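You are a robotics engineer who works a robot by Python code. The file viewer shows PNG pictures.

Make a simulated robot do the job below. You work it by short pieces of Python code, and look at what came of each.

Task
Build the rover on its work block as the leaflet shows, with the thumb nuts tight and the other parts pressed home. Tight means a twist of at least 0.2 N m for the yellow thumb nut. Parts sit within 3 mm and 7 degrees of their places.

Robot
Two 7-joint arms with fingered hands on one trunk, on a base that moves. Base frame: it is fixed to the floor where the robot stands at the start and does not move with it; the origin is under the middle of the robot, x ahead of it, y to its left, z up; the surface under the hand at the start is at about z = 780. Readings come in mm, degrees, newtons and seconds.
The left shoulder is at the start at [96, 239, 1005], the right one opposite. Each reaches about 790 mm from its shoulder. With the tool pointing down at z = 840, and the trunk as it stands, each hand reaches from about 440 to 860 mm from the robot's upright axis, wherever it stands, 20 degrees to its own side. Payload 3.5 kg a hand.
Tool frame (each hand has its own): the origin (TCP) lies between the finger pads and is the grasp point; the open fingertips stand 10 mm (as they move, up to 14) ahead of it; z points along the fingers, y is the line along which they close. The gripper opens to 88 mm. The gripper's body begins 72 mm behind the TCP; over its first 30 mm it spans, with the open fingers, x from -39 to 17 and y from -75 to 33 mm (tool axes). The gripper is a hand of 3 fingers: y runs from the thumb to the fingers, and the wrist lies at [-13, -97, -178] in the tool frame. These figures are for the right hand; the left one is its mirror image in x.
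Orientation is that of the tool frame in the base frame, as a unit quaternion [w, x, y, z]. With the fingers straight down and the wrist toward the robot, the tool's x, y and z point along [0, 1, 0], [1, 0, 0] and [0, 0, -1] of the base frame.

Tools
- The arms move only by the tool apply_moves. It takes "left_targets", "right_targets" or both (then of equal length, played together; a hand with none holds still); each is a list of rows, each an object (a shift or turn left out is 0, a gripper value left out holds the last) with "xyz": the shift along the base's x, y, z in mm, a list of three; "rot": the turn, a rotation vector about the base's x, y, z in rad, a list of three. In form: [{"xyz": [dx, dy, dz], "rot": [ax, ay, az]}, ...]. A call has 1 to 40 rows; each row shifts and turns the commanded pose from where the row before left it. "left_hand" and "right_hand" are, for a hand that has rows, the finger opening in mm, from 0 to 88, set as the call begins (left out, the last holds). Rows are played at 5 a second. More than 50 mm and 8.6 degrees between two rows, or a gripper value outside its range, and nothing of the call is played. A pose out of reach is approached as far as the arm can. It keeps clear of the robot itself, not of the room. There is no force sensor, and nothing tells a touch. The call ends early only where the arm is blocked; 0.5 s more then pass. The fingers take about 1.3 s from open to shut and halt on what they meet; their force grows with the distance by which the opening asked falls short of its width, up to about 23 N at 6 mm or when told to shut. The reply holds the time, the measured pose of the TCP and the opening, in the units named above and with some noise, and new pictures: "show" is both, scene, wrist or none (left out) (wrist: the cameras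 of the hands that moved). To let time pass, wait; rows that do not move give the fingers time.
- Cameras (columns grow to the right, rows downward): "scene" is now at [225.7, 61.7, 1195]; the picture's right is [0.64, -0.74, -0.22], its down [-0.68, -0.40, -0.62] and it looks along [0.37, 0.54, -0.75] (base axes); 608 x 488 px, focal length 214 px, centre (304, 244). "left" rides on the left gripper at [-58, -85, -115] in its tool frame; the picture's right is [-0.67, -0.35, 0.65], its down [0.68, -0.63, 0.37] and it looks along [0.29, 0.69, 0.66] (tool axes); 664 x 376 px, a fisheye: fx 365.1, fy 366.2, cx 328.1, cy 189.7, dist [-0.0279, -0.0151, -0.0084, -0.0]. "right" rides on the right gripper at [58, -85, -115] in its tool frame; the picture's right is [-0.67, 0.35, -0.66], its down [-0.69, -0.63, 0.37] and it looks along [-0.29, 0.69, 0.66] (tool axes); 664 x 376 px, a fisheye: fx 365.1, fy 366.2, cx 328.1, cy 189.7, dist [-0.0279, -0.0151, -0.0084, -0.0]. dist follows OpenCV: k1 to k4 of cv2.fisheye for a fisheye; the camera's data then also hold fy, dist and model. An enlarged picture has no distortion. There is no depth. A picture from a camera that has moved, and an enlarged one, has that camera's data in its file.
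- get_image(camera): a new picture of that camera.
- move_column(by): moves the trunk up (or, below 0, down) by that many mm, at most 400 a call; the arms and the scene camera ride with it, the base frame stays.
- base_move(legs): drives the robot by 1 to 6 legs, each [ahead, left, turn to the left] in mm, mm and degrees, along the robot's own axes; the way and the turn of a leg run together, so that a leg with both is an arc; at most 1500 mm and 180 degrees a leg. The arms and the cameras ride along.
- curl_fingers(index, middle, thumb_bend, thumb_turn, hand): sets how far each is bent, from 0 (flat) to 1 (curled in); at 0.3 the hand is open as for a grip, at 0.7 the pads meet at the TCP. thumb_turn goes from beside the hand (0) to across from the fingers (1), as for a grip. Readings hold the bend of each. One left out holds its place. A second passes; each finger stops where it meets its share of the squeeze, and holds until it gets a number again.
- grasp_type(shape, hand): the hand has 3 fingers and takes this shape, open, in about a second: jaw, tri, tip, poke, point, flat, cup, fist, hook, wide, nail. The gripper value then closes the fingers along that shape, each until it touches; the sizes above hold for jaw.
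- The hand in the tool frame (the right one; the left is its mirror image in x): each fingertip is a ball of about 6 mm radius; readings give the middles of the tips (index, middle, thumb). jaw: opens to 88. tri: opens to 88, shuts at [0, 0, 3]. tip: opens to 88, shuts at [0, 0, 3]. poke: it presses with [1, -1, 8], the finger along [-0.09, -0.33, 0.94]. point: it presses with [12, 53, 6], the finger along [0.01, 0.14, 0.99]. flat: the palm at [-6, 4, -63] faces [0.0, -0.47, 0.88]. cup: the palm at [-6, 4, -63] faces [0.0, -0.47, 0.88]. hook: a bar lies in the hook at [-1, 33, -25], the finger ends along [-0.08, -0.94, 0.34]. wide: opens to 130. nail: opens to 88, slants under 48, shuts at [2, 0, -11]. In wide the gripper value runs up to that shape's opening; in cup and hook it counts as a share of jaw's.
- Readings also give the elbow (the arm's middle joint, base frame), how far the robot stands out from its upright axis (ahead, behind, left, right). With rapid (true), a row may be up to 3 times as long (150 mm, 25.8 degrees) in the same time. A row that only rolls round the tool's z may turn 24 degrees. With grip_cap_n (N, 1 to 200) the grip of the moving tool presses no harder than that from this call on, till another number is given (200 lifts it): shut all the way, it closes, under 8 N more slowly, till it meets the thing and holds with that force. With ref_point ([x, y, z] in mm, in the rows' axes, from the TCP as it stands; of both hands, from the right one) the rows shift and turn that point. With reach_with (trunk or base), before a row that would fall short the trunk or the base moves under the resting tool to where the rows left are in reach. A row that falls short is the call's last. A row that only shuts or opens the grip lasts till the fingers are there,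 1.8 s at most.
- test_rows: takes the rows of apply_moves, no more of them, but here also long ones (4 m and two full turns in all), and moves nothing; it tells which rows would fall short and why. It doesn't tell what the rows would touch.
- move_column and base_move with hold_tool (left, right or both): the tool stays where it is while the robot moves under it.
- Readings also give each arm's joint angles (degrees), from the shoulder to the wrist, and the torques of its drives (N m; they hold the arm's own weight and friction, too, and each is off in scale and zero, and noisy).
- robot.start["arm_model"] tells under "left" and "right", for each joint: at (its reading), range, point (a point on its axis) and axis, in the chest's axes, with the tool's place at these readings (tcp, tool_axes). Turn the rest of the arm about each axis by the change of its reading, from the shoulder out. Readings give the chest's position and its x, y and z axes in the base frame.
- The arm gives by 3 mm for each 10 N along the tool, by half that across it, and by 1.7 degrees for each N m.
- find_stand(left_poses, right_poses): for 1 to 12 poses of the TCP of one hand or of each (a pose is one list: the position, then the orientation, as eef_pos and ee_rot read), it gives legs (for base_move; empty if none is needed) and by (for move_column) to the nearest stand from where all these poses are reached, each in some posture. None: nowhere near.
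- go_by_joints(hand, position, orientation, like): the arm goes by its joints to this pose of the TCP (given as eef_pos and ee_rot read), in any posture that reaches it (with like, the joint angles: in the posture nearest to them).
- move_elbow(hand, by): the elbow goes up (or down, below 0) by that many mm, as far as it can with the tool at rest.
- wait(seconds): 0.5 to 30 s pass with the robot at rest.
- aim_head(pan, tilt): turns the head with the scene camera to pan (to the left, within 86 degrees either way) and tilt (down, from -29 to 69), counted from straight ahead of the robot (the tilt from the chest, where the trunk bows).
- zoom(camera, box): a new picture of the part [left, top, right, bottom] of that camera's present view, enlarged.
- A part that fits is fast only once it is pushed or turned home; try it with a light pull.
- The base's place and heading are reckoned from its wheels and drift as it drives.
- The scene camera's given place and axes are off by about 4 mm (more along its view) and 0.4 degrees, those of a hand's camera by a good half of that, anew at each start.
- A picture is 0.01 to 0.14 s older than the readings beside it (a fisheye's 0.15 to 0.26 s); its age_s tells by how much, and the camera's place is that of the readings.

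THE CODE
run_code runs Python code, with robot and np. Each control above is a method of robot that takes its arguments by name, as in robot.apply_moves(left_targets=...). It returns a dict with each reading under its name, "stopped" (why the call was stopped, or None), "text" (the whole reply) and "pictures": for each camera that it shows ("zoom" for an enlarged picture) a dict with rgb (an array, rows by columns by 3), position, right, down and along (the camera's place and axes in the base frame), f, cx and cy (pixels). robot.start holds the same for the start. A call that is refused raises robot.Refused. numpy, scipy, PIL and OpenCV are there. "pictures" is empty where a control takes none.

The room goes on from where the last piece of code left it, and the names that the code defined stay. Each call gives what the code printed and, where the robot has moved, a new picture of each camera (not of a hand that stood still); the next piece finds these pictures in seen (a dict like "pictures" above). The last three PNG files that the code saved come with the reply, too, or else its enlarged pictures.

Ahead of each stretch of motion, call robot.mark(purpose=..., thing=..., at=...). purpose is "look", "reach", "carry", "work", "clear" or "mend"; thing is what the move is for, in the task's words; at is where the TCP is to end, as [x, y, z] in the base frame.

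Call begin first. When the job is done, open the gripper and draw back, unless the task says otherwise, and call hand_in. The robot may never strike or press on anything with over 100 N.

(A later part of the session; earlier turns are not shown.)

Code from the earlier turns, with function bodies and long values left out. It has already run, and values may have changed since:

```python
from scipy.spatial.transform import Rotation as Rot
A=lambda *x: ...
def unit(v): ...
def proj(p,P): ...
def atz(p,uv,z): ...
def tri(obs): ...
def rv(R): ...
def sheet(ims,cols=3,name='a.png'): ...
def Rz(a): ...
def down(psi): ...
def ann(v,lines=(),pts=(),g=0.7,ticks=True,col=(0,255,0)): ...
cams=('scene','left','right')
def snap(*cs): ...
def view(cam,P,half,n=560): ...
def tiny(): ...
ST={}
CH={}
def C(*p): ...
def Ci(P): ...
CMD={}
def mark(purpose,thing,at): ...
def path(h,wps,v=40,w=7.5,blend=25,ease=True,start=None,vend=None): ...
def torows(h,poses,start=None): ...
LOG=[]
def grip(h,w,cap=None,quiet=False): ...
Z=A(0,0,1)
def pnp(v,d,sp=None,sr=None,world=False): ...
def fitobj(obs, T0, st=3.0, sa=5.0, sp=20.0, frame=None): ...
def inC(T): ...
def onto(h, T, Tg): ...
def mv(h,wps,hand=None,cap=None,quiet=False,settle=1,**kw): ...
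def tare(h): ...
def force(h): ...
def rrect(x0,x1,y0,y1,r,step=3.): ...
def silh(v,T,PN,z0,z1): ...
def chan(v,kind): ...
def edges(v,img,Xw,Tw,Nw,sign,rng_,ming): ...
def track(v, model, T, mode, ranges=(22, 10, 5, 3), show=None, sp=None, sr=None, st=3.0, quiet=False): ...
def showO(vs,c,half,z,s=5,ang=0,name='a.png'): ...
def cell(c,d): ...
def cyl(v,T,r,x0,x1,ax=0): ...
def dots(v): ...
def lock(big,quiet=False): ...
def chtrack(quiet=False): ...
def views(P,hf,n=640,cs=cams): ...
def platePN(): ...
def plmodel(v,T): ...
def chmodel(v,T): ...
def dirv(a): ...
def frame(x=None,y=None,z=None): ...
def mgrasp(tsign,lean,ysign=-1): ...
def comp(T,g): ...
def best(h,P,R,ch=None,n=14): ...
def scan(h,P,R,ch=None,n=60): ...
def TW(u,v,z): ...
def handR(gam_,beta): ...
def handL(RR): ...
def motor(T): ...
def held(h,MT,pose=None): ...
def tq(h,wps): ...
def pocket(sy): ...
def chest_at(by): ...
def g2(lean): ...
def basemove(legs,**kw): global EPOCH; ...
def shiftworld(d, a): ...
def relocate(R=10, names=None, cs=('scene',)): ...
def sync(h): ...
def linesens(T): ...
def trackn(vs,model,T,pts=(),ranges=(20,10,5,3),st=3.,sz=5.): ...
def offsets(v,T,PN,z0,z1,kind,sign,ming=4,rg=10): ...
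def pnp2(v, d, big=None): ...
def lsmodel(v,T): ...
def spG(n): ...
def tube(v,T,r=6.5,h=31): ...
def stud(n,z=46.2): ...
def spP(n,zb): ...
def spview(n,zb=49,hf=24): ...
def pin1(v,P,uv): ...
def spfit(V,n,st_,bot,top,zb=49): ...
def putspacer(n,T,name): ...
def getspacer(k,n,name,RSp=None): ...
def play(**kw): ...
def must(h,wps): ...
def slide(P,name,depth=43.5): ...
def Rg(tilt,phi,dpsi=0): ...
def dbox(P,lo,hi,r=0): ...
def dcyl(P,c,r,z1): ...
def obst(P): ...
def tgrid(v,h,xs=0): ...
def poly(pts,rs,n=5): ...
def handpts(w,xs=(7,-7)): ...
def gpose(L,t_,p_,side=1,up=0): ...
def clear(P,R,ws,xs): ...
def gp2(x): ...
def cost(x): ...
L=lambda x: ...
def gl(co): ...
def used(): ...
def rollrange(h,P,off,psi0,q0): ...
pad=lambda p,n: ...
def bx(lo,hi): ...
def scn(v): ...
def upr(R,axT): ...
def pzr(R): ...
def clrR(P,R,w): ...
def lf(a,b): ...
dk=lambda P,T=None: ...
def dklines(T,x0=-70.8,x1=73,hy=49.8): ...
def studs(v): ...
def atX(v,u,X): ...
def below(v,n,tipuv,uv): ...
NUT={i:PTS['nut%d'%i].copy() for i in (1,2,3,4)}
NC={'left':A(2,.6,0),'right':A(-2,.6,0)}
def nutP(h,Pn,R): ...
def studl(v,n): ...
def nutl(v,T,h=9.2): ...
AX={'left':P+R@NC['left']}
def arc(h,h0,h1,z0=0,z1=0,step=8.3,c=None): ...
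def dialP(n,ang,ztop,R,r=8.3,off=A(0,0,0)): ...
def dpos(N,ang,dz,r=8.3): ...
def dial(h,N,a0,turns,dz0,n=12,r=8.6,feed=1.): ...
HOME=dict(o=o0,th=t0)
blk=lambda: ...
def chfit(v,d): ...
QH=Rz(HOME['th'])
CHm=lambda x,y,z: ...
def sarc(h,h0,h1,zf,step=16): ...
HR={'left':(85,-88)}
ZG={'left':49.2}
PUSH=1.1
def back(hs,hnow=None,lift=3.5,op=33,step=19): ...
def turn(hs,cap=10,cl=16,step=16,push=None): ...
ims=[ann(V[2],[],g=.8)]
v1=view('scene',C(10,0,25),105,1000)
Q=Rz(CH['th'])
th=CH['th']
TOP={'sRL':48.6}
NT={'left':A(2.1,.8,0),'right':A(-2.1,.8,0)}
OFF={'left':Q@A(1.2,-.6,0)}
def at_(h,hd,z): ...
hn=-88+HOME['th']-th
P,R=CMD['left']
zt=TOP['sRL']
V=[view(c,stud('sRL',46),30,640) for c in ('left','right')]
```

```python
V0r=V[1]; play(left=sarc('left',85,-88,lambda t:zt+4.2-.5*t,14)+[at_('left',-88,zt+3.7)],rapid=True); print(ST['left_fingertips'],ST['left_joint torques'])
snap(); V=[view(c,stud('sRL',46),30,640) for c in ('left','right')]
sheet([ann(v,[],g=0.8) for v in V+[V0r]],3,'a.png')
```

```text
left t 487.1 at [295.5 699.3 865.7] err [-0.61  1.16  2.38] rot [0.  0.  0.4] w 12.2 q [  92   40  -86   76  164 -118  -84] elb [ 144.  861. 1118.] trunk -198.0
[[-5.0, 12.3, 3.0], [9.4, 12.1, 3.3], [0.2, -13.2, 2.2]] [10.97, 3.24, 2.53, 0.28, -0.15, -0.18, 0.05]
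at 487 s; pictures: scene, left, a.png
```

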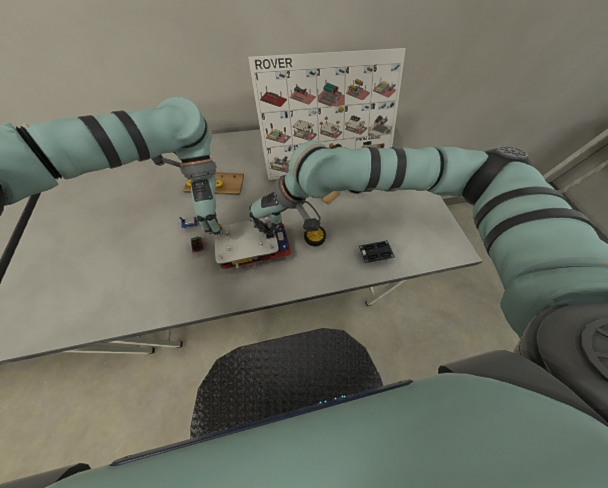

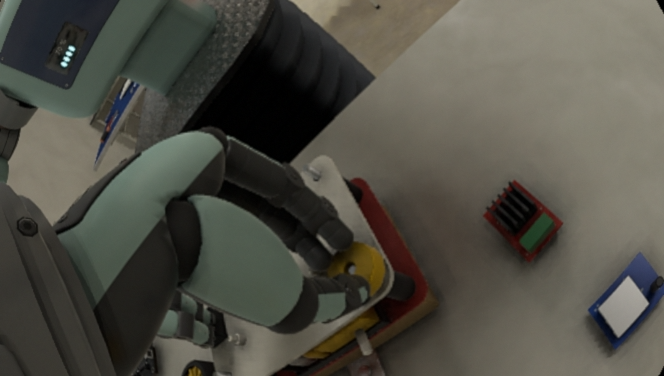

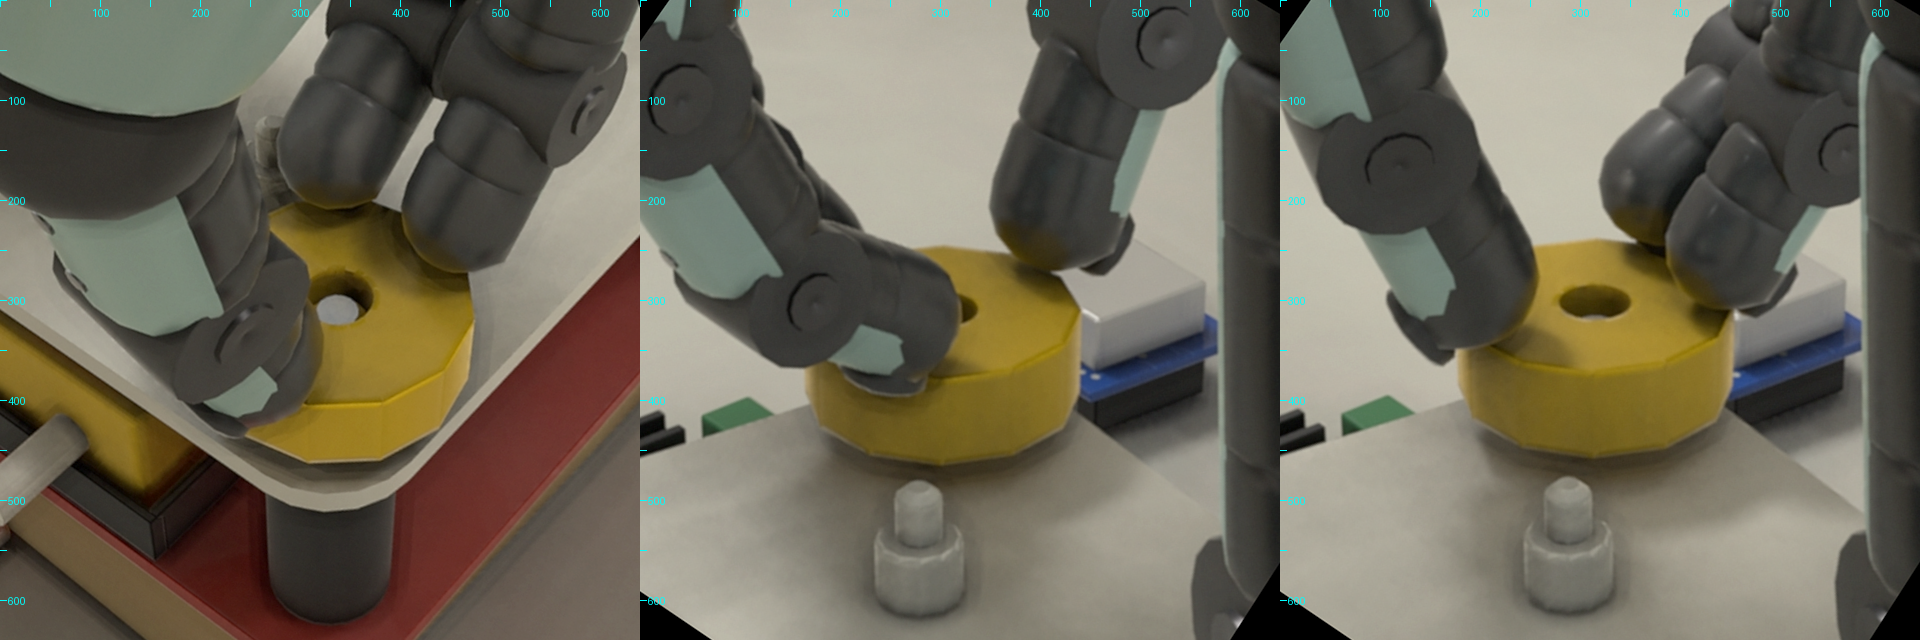

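```python
TOP['sRL']=48.15
CH0=dict(CH); w=chtrack(); CH1=dict(CH); CH.update(CH0)
v1=view('scene',C(10,0,25),105,1000); v3=view('scene',NUT[2],70,700)
sheet([ann(v1,dklines((Rz(CH1['th']),CH1['o']+34.5*Z)),g=.8),ann(v3,[],pts=[NUT[i] for i in (1,2,3)],g=.8)],2,'a.png')
```

```text
chassis shift [-0.14 -0.71 -0.  ] 0.72 65
at 487 s; pictures: a.png
```

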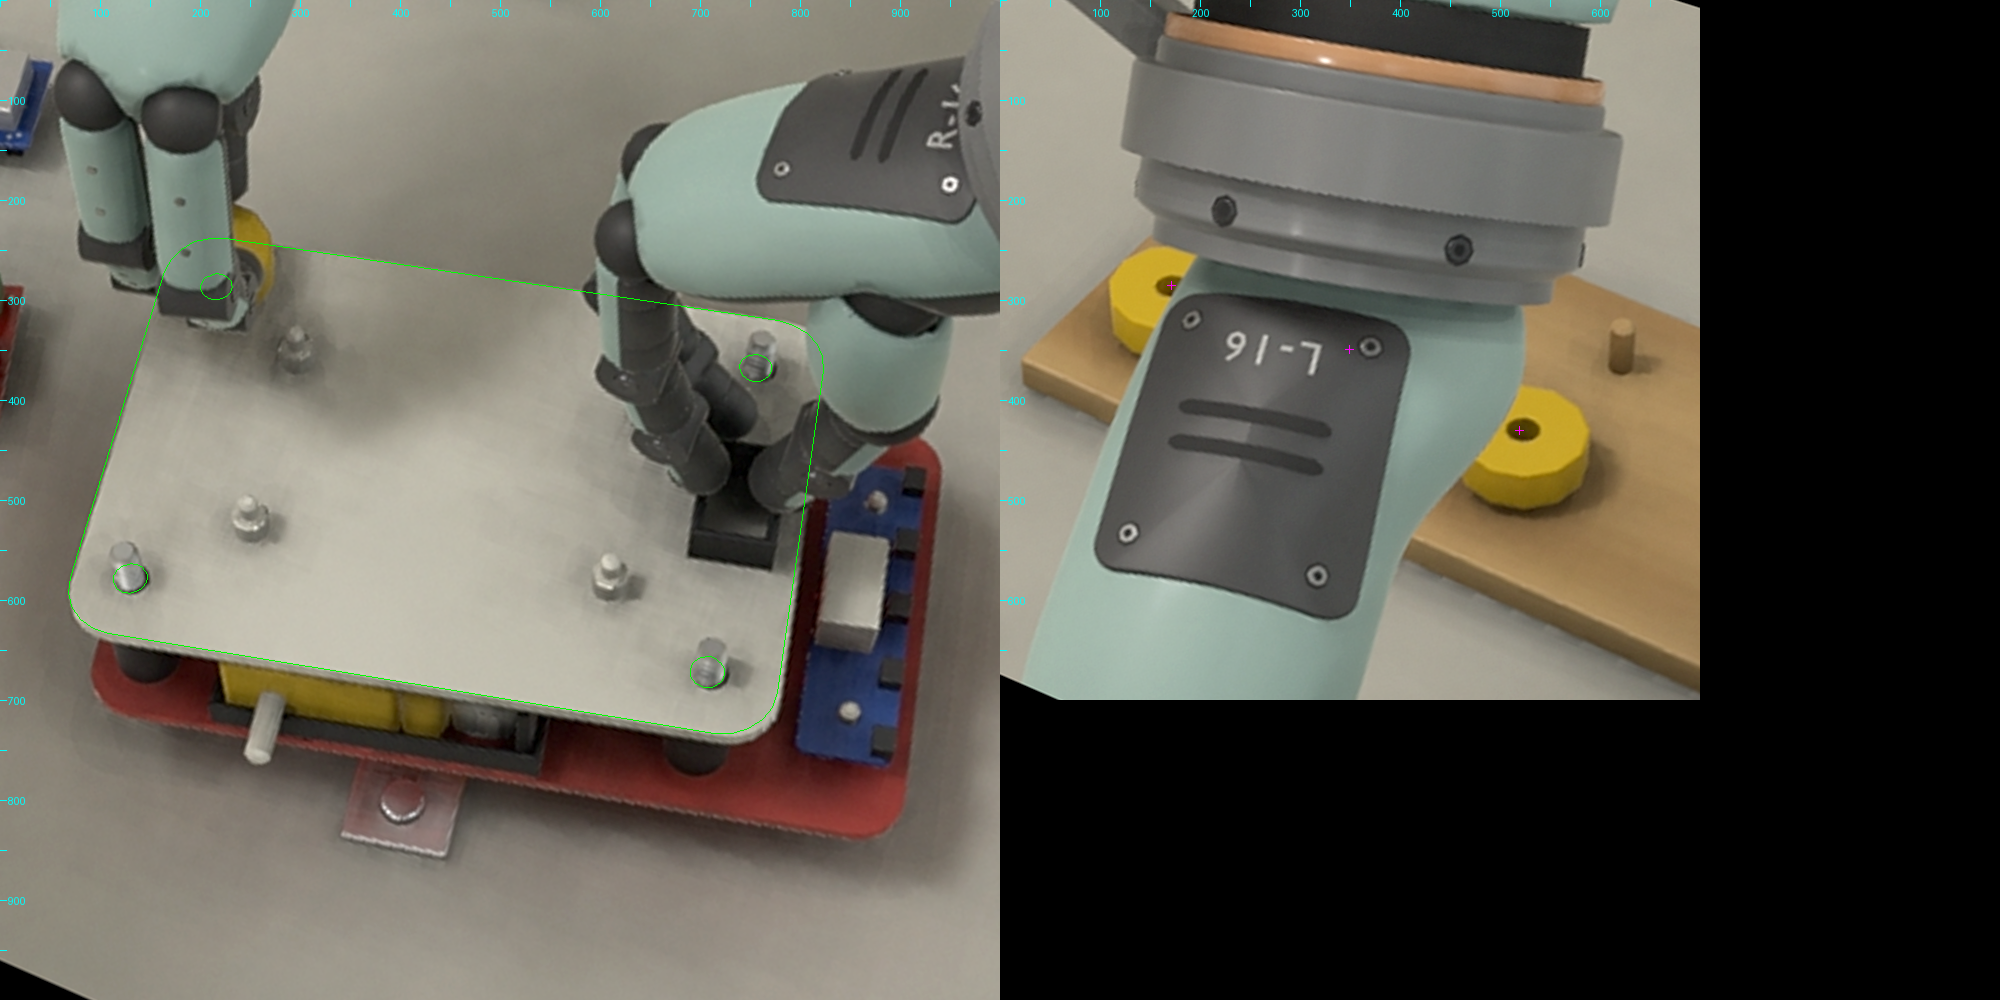

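```python
def retrack(quiet=True):
    global Q,th
    w=chtrack(quiet=True); CH['o']=CH['o']+Rz(CH['th'])@A(.4,0,0); Q=Rz(CH['th']); th=CH['th']
    print('  vs home',((CH['o']-HOME['o'])@QH).round(1)[:2],round(th-HOME['th'],2),len(w['E'])); return w
CH.update(CH1); Q=Rz(CH['th']); th=CH['th']; NUT[3]=atz(v3,(523,429),801.9); NC['left']=A(2.8,-.6,0)
def fetch(i,n,hd,right=None,pre=()):
    Rn=down(HOME['th']+28); Pn=nutP('left',A(*NUT[i][:2],800.6),Rn); P,R=CMD['left']
    mid=(stud('sRL',88)+Q@A(-10,80,0),Rot.from_rotvec(.6*rv(Rn@R.T)).as_matrix()@R)
    wps=[P+(88-Ci(P)[2])*.75*Z,*pre,mid,(Pn+42*Z,Rn),Pn+12*Z]; must('left',wps+[Pn])
    R1=down(th+hd); P1=nutP('left',stud(n,57.5)+OFF['left'],R1)
    w2=[Pn+40*Z,(P1+26*Z+unit((Pn-P1)*A(1,1,0))*120,Rot.from_rotvec(.6*rv(R1@Rn.T)).as_matrix()@Rn),(P1+16*Z,R1),P1]; must('left',wps+[Pn]+w2)
    mark('reach','thumb nut',Pn); p=path('left',wps,w=8.3,vend=8); p+=path('left',[Pn],start=p[-1],v=5,vend=2.5)
    play(left=p+[p[-1]],right=right,lh=33,cap=200,quiet=True); grip('left',16,cap=8,quiet=True); print('grip',ST['left_gripper_width'],ST['left_fingertips']); assert ST['left_gripper_width']>17
    mark('carry','thumb nut',P1-9*Z); p=path('left',[Pn+9*Z],v=4.5,ease=False); p+=path('left',w2,start=p[-1],vend=4,blend=25)
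    play(left=p+[p[-1]]*2); print(ST['left_fingertips'])
    snap(); V=[view(c,stud(n,48),26,640) for c in cams]; sheet([ann(v,studl(v,n),g=0.8) for v in V],3,'a.png'); return V
OBS2=(C(160,-40,70),down(th+150)); Pr=CMD['right'][0]; must('right',[Pr+22*Z,OBS2])
V=fetch(3,'sFR',22,right=path('right',[Pr+22*Z,OBS2],v=25))
```

```text
grip 18.7 [[-5.3, 14.5, 3.0], [8.1, 15.4, 3.5], [0.2, -17.3, 2.4]]
left t 498.3 at [266.9 559.2 869.4] err [-2.04  1.99  0.88] rot [-0.15  0.06  0.06] w 18.8 q [ 85  49 -82 125  71 -58  55] elb [ 106.  901. 1104.] trunk -198.0
[[-5.3, 14.5, 3.0], [9.0, 14.3, 3.1], [0.3, -17.2, 2.0]]
at 498 s; pictures: scene, right, left, a.png
```

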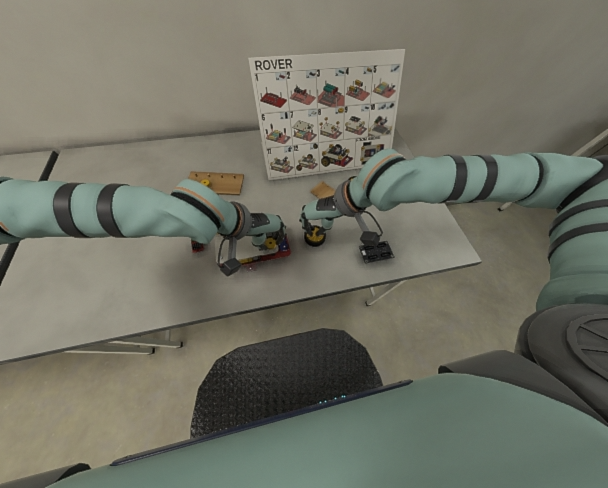

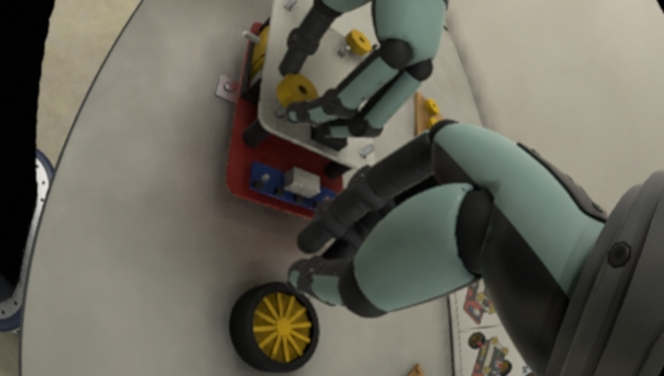

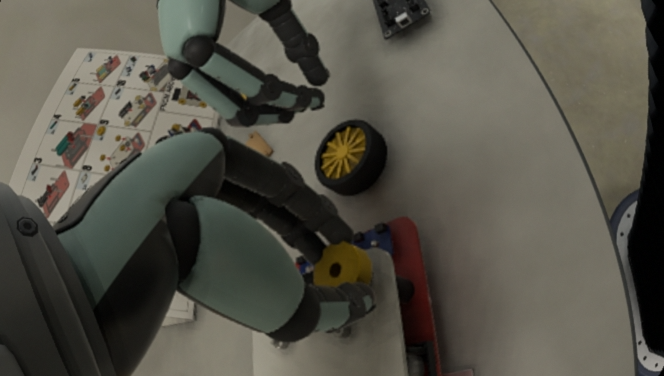

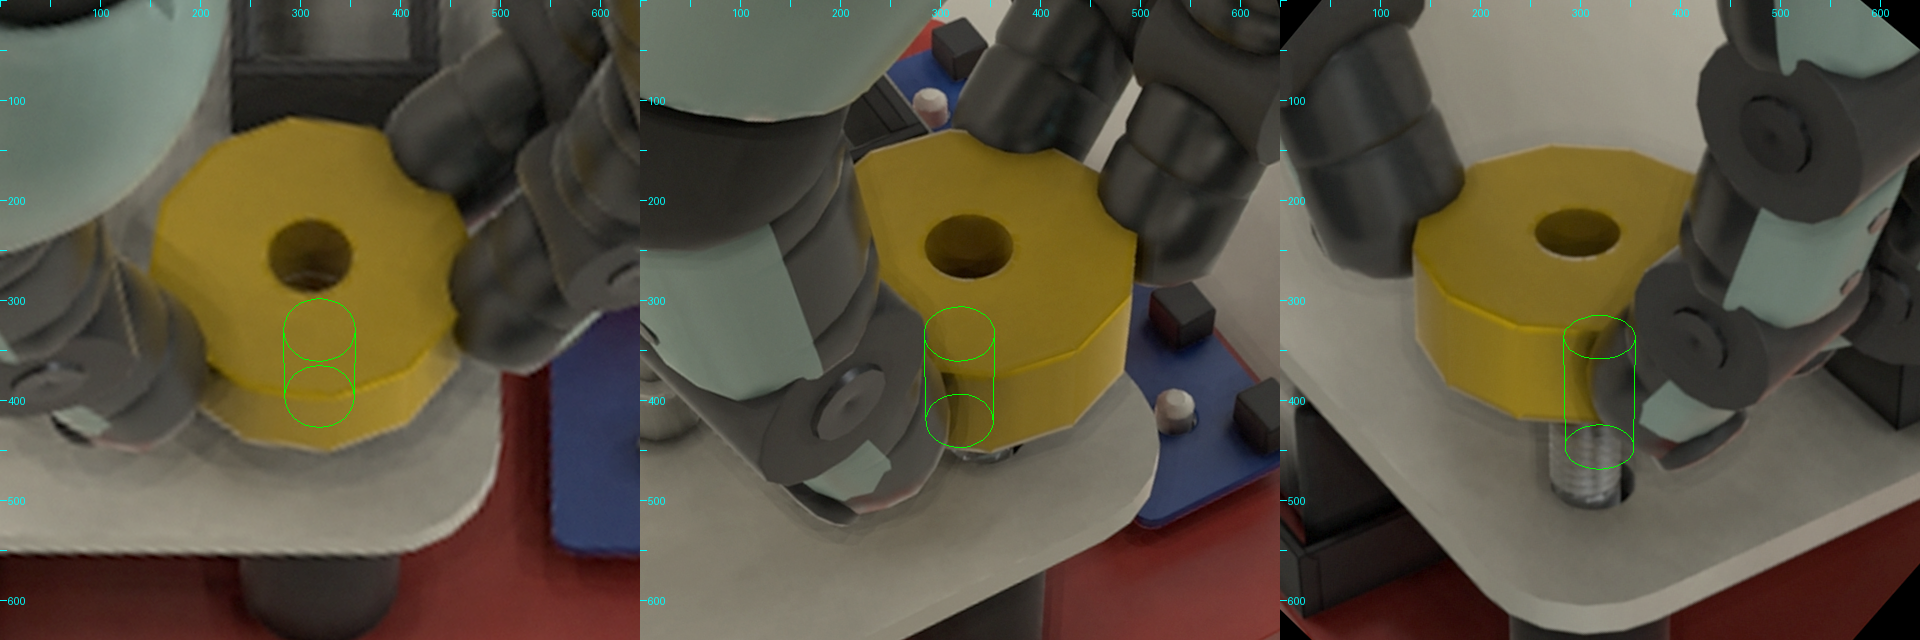

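```python
def nutoff(V,n,hole,base):
    W=[v if b is None else pin1(v,stud(n,34.5),b) for v,b in zip(V,base)]
    X,r=tri([(w,u) for w,u in zip(W,hole) if u]); e=Q.T@(X-stud(n,0)); print('nut at',e,r); return e
def seat(n,e,h0,h1):
    P=CMD['left'][0]-Q@A(e[0],e[1],0)*1.1; zc=e[2]; mark('work','thumb nut',P-(zc-50)*Z)
    mv('left',[P-(zc-57)*Z],v=1.5,vend=1.5,quiet=True,settle=1); tare('left')
    mv('left',[P-(zc-52.5)*Z],v=2.3,vend=2.3,quiet=True,settle=1); F=force('left')
    if F[2]<-3.2: print('blocked'); return False
    mv('left',[P-(zc-49.3)*Z],v=2,vend=2,quiet=True,settle=0); P,R=CMD['left']; AX['left']=P+R@NC['left']
    p=arc('left',h0,h1,0,-.4); play(left=p+[p[-1]],quiet=True); return True
e=nutoff(V,'sFR',[(310,255),(328,246),(297,232)],[None,(338,435),(306,486)]); e2=nutoff(V,'sFR',[(310,255),None,(297,232)],[None,None,(306,486)])
if np.abs(e-e2).max()<1: print(seat('sFR',(e+e2)/2,22,-18))
snap(); V=[view(c,stud('sFR',44),26,640) for c in cams]; sheet([ann(v,studl(v,'sFR'),g=0.8) for v in V],3,'a.png')
```

```text
nut at [-1.06 -0.27 59.86] [0.34 0.26 0.35]
nut at [-0.75 -0.49 60.32] [0.25 0.25]
  push(chassis axes) [ 1.4  1.6 -1. ] moved [-0.18  1.14 -4.38] asked [ 0.   0.  -4.5] tips [[-5.3, 14.5, 3.0], [9.0, 14.3, 3.1], [0.3, -17.2, 2.0]]
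True
at 503 s; pictures: scene, left, a.png
```

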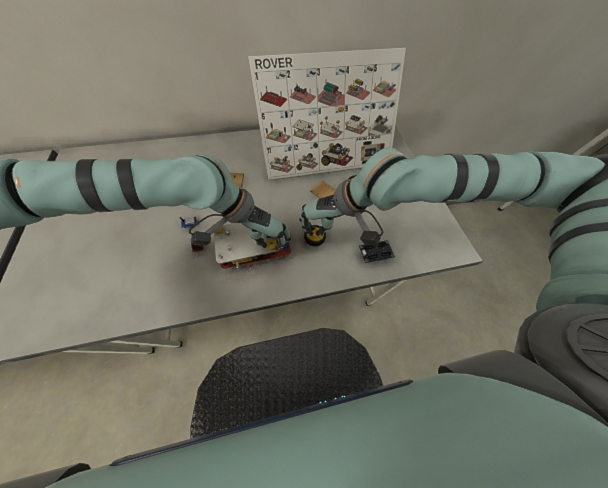

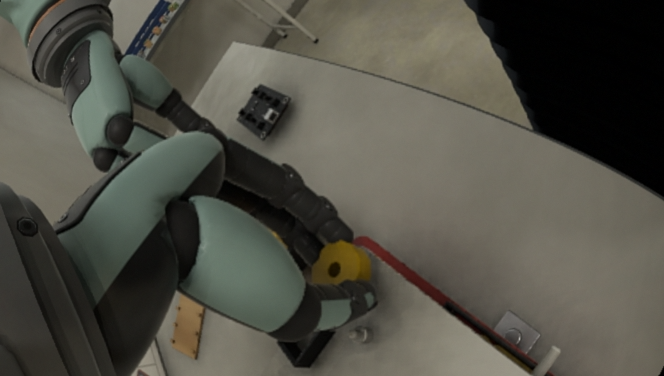

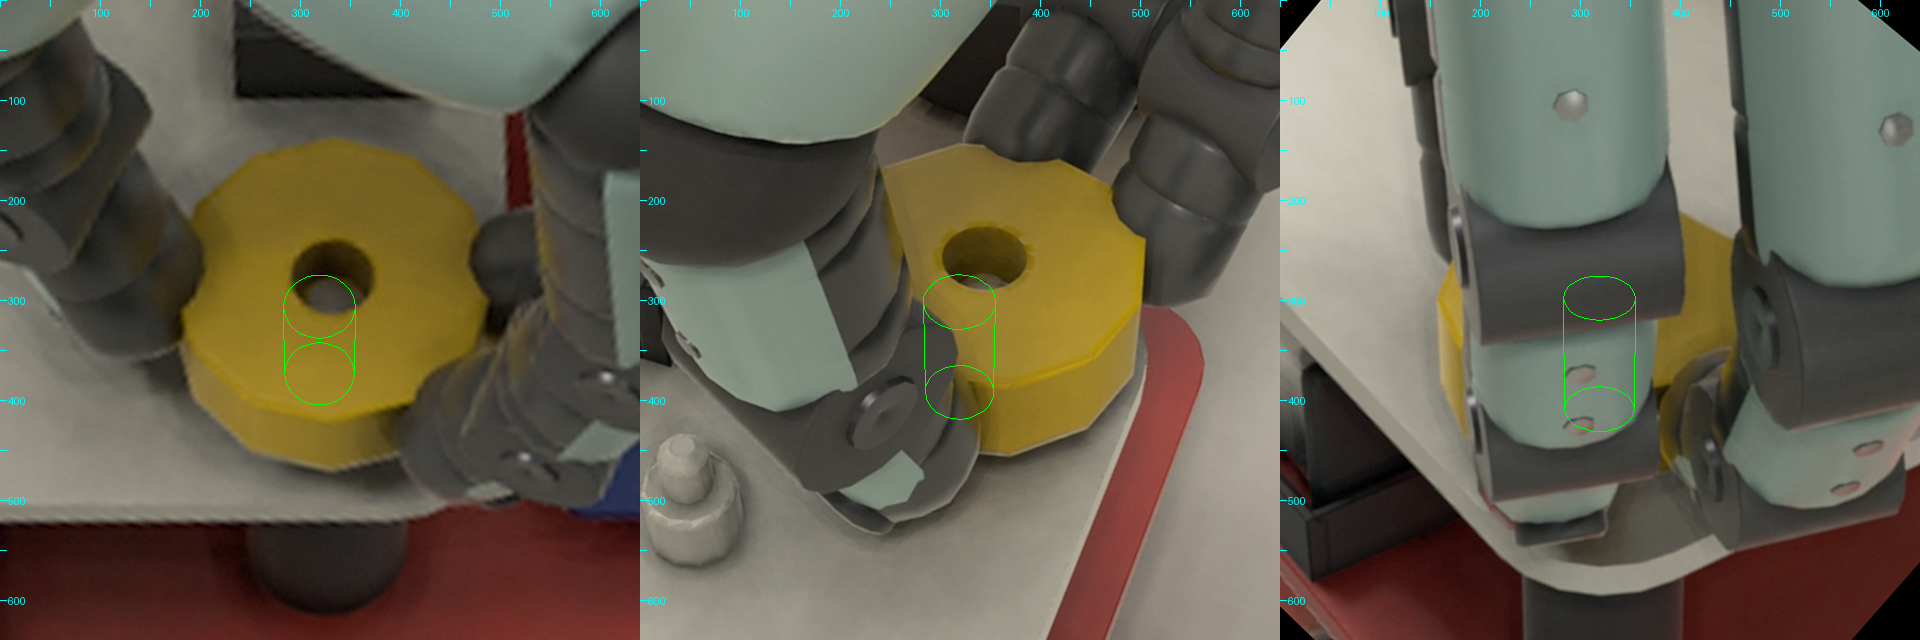

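```python
TOP['sFR']=50.2
def fetch(i,n,hd,right=None,pre=()):
    Rn=down(HOME['th']+28); Pn=nutP('left',A(*NUT[i][:2],800.6),Rn); P,R=CMD['left']
    mid=(P+(Pn-P)*A(.5,.5,0)+30*Z,Rot.from_rotvec(.6*rv(Rn@R.T)).as_matrix()@R)
    wps=[P+30*Z,*pre,mid,(Pn+42*Z,Rn),Pn+12*Z]; must('left',wps+[Pn])
    mark('clear','thumb nut',P+30*Z); play(left=[(P,R),(P+2*Z,R)],lh=30,cap=200,quiet=True)
    mark('reach','thumb nut',Pn); p=path('left',wps,w=8.3,vend=8); p+=path('left',[Pn],start=p[-1],v=5,vend=2.5)
    play(left=p+[p[-1]],right=right,lh=33,quiet=True); grip('left',16,cap=8,quiet=True); print('grip',ST['left_gripper_width'],ST['left_fingertips']); assert ST['left_gripper_width']>17
    retrack(); R1=down(th+hd); P1=nutP('left',stud(n,56.5)+OFF['left'],R1)
    w2=[Pn+40*Z,(P1+26*Z+unit((Pn-P1)*A(1,1,0))*120,Rot.from_rotvec(.6*rv(R1@Rn.T)).as_matrix()@Rn),(P1+18*Z,R1),P1]; must('left',w2)
    mark('carry','thumb nut',P1-9*Z); p=path('left',[Pn+9*Z],v=4.5,ease=False); p+=path('left',w2,start=p[-1],vend=4,blend=25)
    play(left=p+[p[-1]]*2); print(ST['left_fingertips'])
    snap(); V=[view(c,stud(n,48),26,640) for c in cams]; sheet([ann(v,studl(v,n),g=0.8) for v in V],3,'a.png'); return V
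OFF['left']=Q@A(1.9,-.6,0)
OBS3=(C(160,15,70),down(th+155)); must('right',[OBS3])
V=fetch(2,'sFL',55,right=[CMD['right']]*2+path('right',[OBS3],v=15))
```

```text
grip 21.4 [[-4.9, 13.6, 3.4], [8.7, 17.0, 2.1], [0.6, -16.4, 1.6]]
  vs home [-0.1 -3.1] 2.22 59
left t 514.3 at [339.3 584.4 869. ] err [-0.97  0.64  1.48] rot [-0.04  0.41 -0.17] w 18.7 q [102  43 -98 115  65 -62  99] elb [ 142.  860. 1168.] trunk -198.0
[[-4.9, 12.3, 3.5], [9.2, 16.9, 2.5], [-0.1, -14.5, 2.1]]
at 514 s; pictures: scene, right, left, a.png
```

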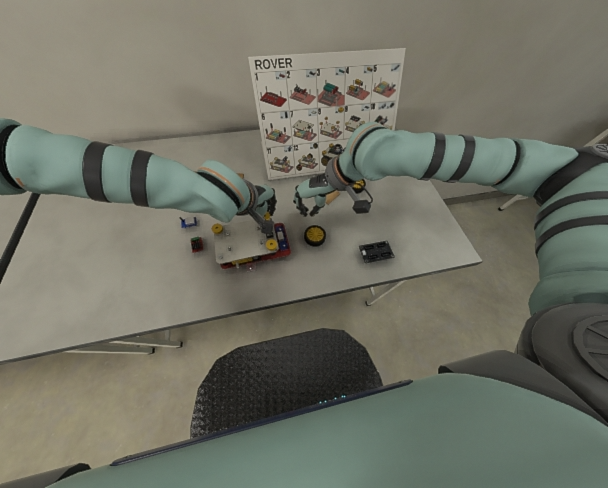

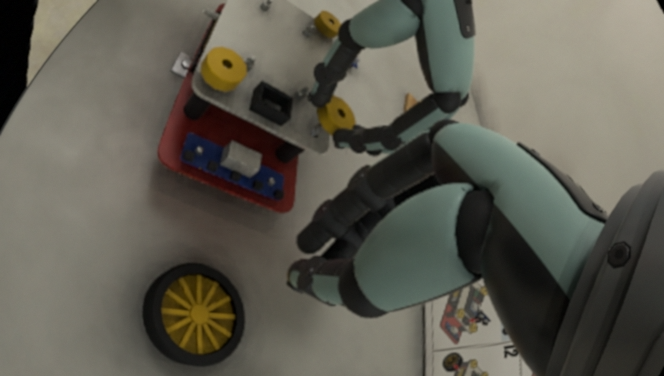

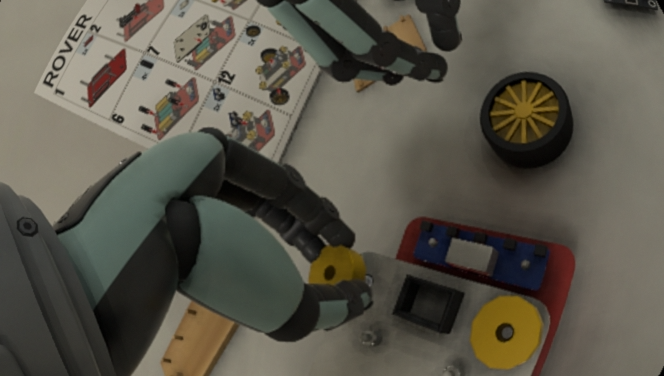

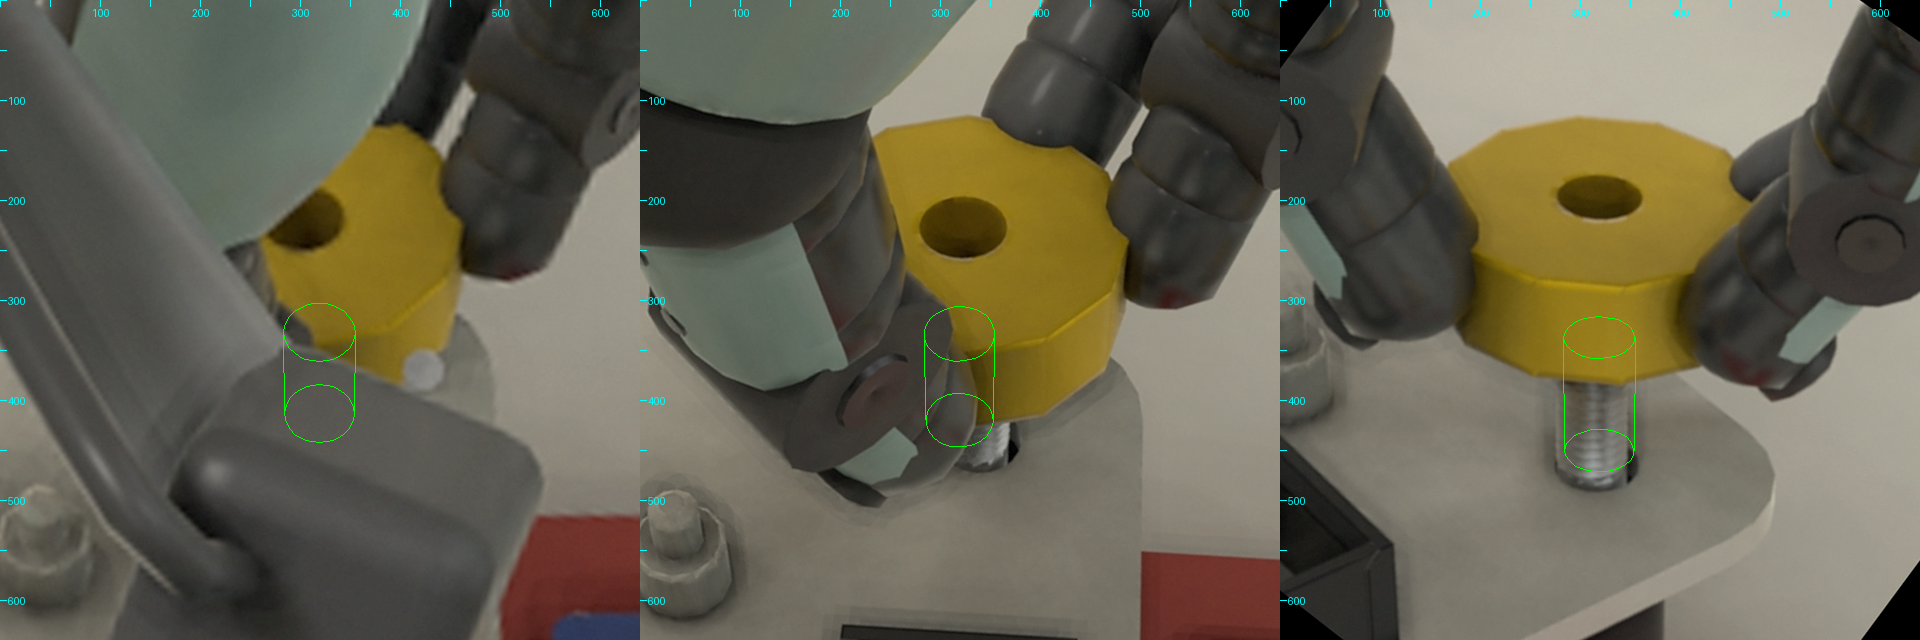

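```python
def circum(h):
    p=A(ST[h+'_fingertips'])[:,:2]; c=np.linalg.solve(2*(p[1:]-p[0]),(p[1:]**2).sum(1)-(p[0]**2).sum()); return A(*c,0)
print(circum('left')); NC['left']=(circum('left')*2+A(2.8,-.6,0))/3
e=nutoff(V,'sFL',[(304,218),(323,227),(319,197)],[None,(335,443),(314,467)]); e2=nutoff(V,'sFL',[None,(323,227),(319,197)],[None,(335,443),(314,467)])
if np.abs(e-e2).max()<1.2: print(seat('sFL',(e+e2)/2,55,-5))
NC['left']=A(2.8,-.6,0)
snap(); V=[view(c,stud('sFL',44),26,640) for c in cams]; sheet([ann(v,studl(v,'sFL'),g=0.8) for v in V],3,'a.png')
```

```text
[6.73 0.55 0.  ]
nut at [-1.22  1.37 60.34] [0.11 0.07 0.04]
nut at [-1.17  1.38 60.4 ] [0.01 0.01]
  push(chassis axes) [-1.7 -1.1  3. ] moved [ 1.27  1.39 -3.26] asked [ 0.   0.  -4.5] tips [[-5.2, 11.3, 3.1], [9.9, 16.1, 2.9], [-1.6, -16.0, 3.1]]
True
at 519 s; pictures: scene, left, a.png
```

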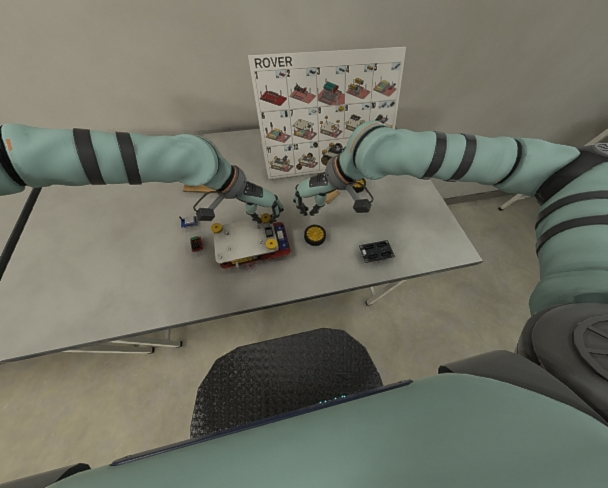

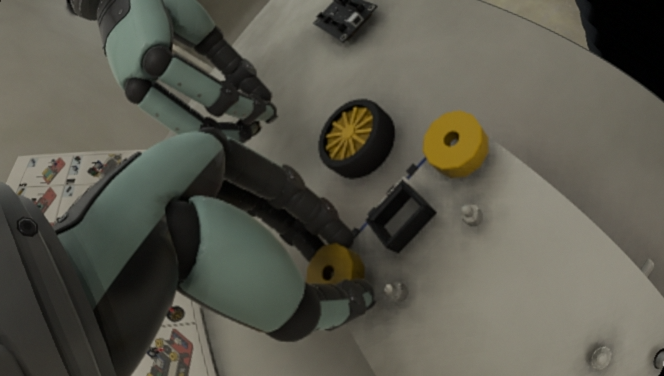

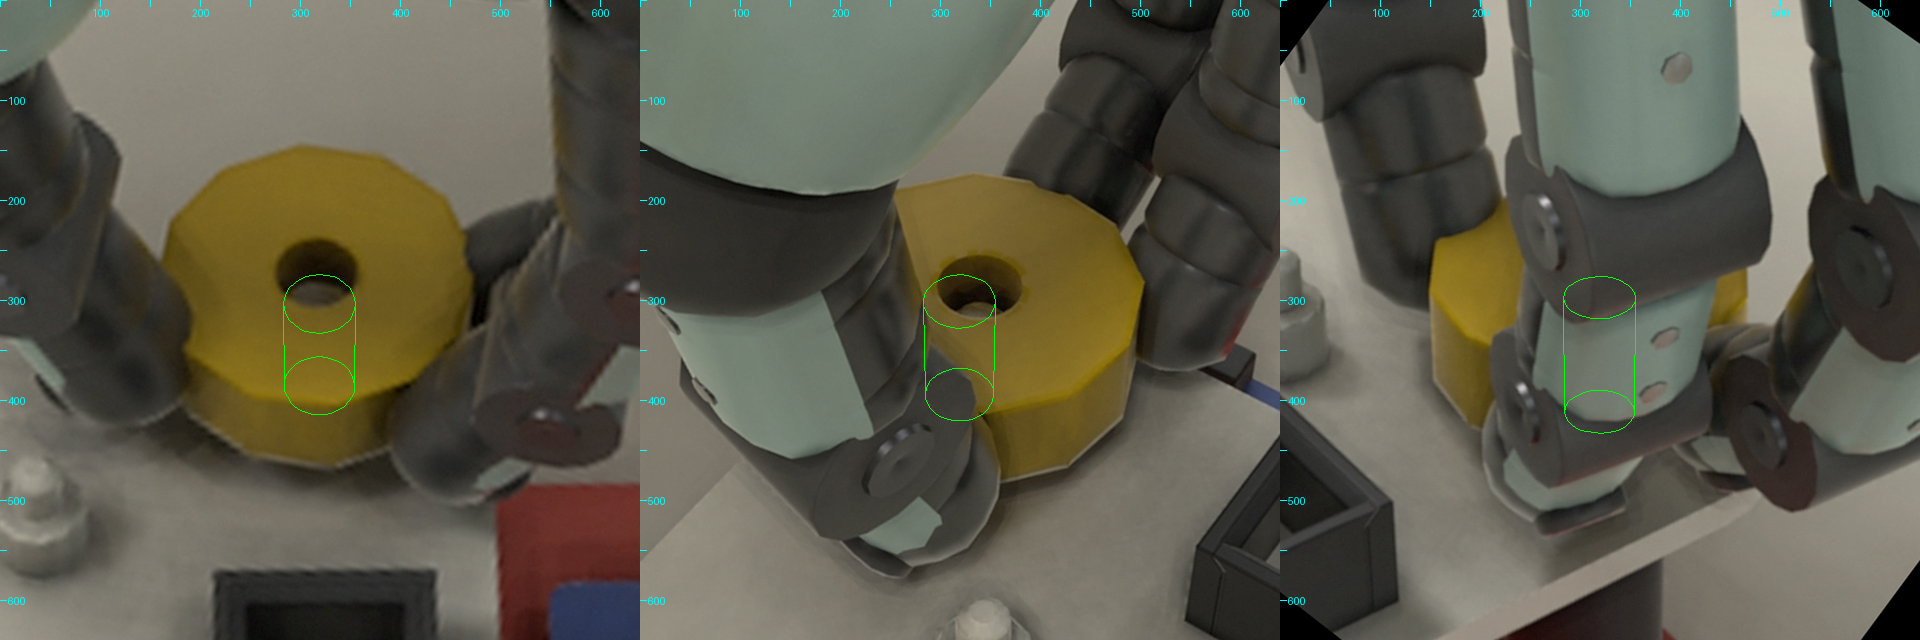

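```python
TOP['sFL']=50.2; NUT[1]=atz(v3,(175,285),801.9)
OBS4=(stud('sFL',78),down(th+195))
pr=[CMD['right']]*9+path('right',[(C(110,35,82),down(th+180)),OBS4],v=20)
V=fetch(1,'sRR',-38,right=pr)
```

```text
grip 20.9 [[-5.0, 13.9, 3.0], [10.3, 14.9, 3.0], [0.5, -16.8, 1.6]]
  vs home [-0.4 -2.9] 2.43 59
left t 531.3 at [222.2 667.6 867.8] err [-2.45  0.35  0.28] rot [0.13 0.1  0.11] w 17.6 q [ 77  61 -73 112 137 -75 -47] elb [  48.  946. 1100.] trunk -198.0
[[-5.3, 13.0, 2.3], [10.8, 14.2, 3.8], [0.5, -16.8, 1.6]]
at 531 s; pictures: scene, right, left, a.png
```

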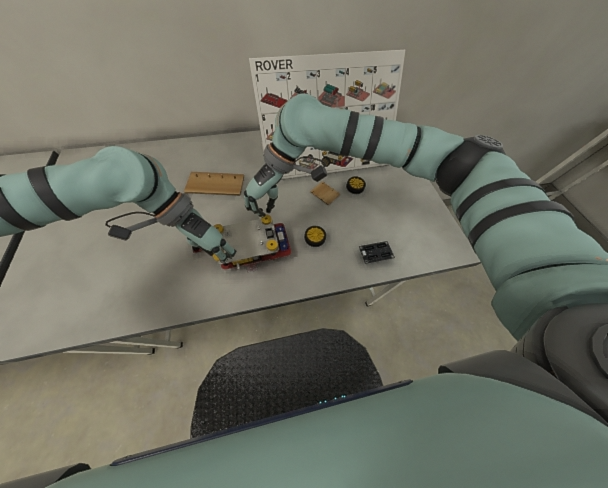

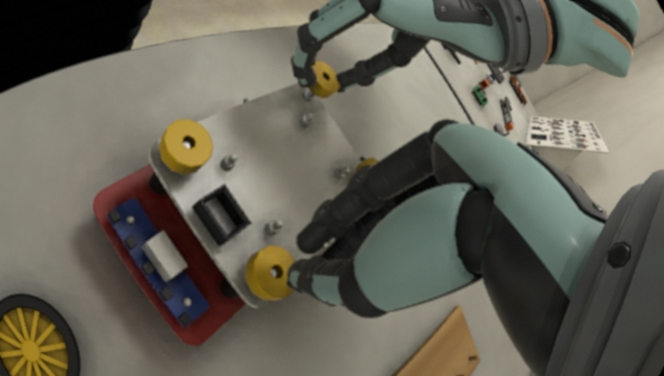

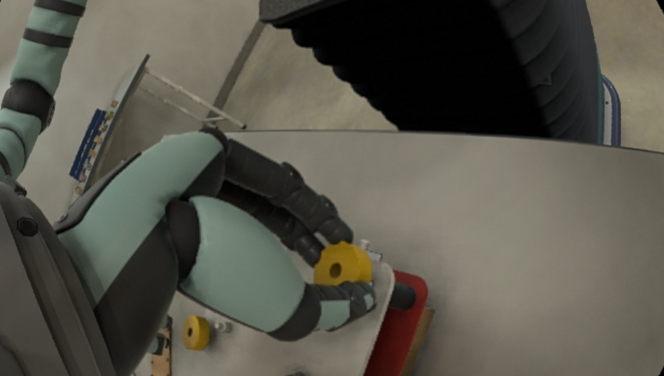

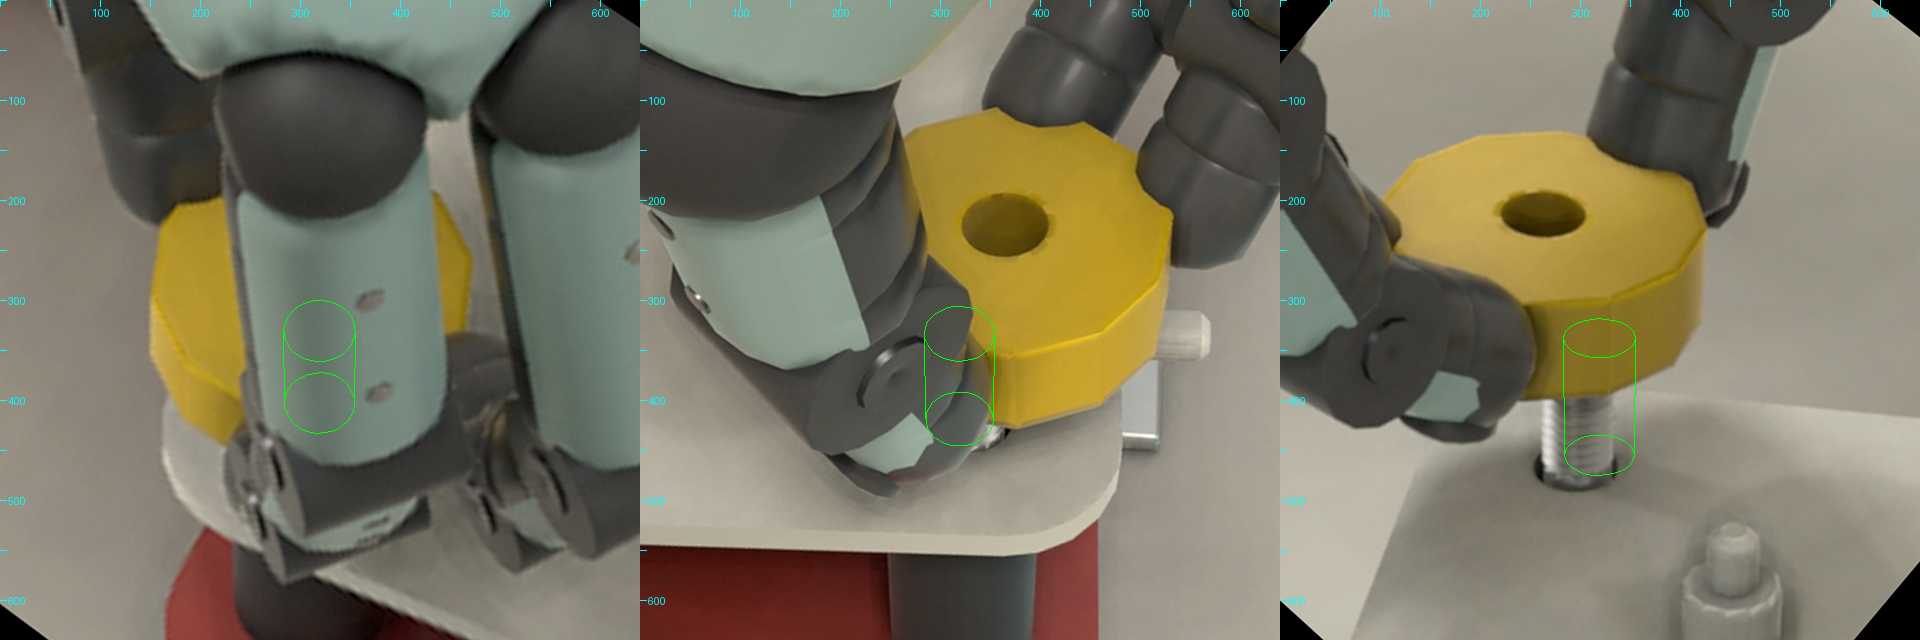

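```python
e=nutoff(V,'sRR',[None,(365,225),(263,214)],[None,(333,423),(298,469)]); print(proj(V[0],stud('sRR',0)+Q@e))
NC['left']=(circum('left')+A(2.8,-.6,0))/2
print(seat('sRR',e/A(1.05,1.05,1),-38,-76))
snap(); V=[view(c,stud('sRR',44),26,640) for c in cams]; sheet([ann(v,studl(v,'sRR'),g=0.8) for v in V],3,'a.png')
```

```text
nut at [ 0.62 -2.46 59.42] [0.15 0.15]
[313.65 273.03]
  push(chassis axes) [-0.1 -0.2  0.8] moved [-0.65  0.85 -5.39] asked [ 0.   0.  -4.5] tips [[-5.4, 13.6, 2.8], [8.3, 13.7, 3.7], [-1.4, -16.8, 1.8]]
True
at 535 s; pictures: scene, left, a.png
```

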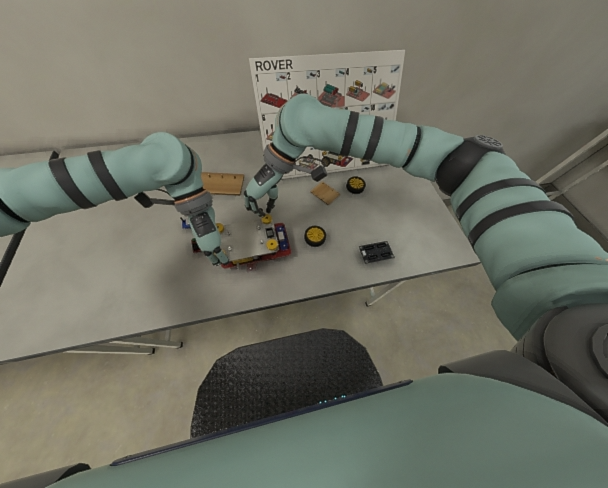

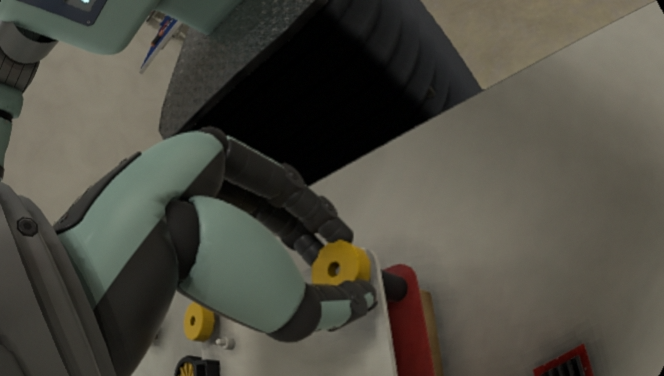

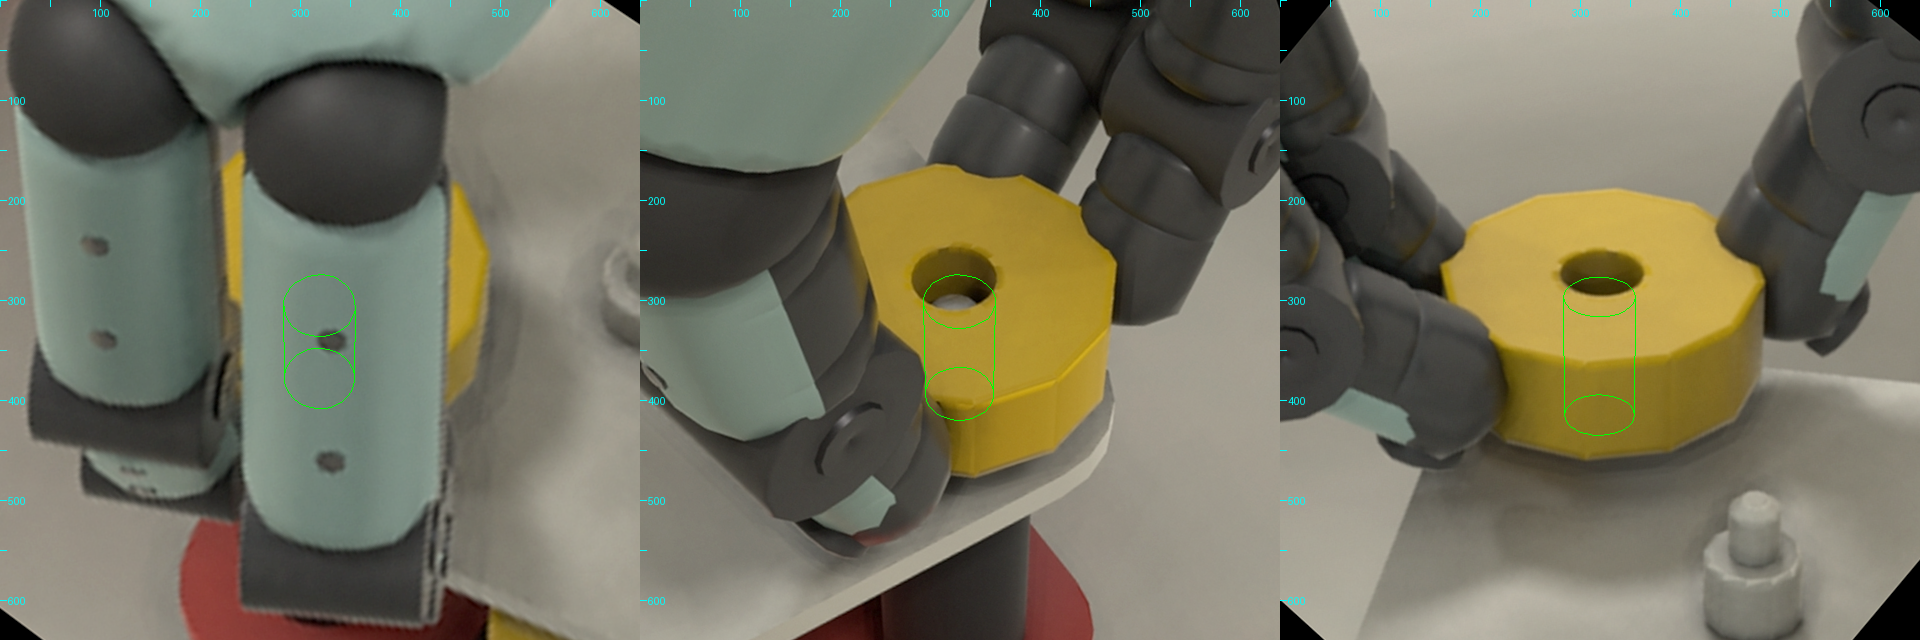

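```python
TOP['sRR']=50.1; NC.update(NT); OFF={'left':Q@A(1.3,-.3,0),'right':Q@A(0,-.6,0)}
print(Ci(AX['left']))
AX['left']=stud('sRR',0)+OFF['left']; AX['right']=stud('sFL',0)+OFF['right']
def tq2(pl,pr):
    n=max(len(pl),len(pr)); t=robot.test_rows(left_targets=torows('left',pad(pl,n)),right_targets=torows('right',pad(pr,n)))['text']
    return ' '.join(l for l in t.split('\n') if 'fingertips' not in l)[:330]
for hl,hr in ((95,275),(85,270),(70,260)):
    pl=[at_('left',x,60) for x in np.r_[np.linspace(-76,hl,6),np.linspace(hl,-80,6)]]; pr=[at_('right',x,60) for x in np.r_[np.linspace(195,hr,6),np.linspace(hr,100,6)]]
    print(hl,hr,tq2(pl,pr))
tiny()
```

```text
[-57.18 -34.31  46.38]
95 275 every row is in reach
85 270 every row is in reach
70 260 every row is in reach
at 535 s; pictures: scene, a.png
```

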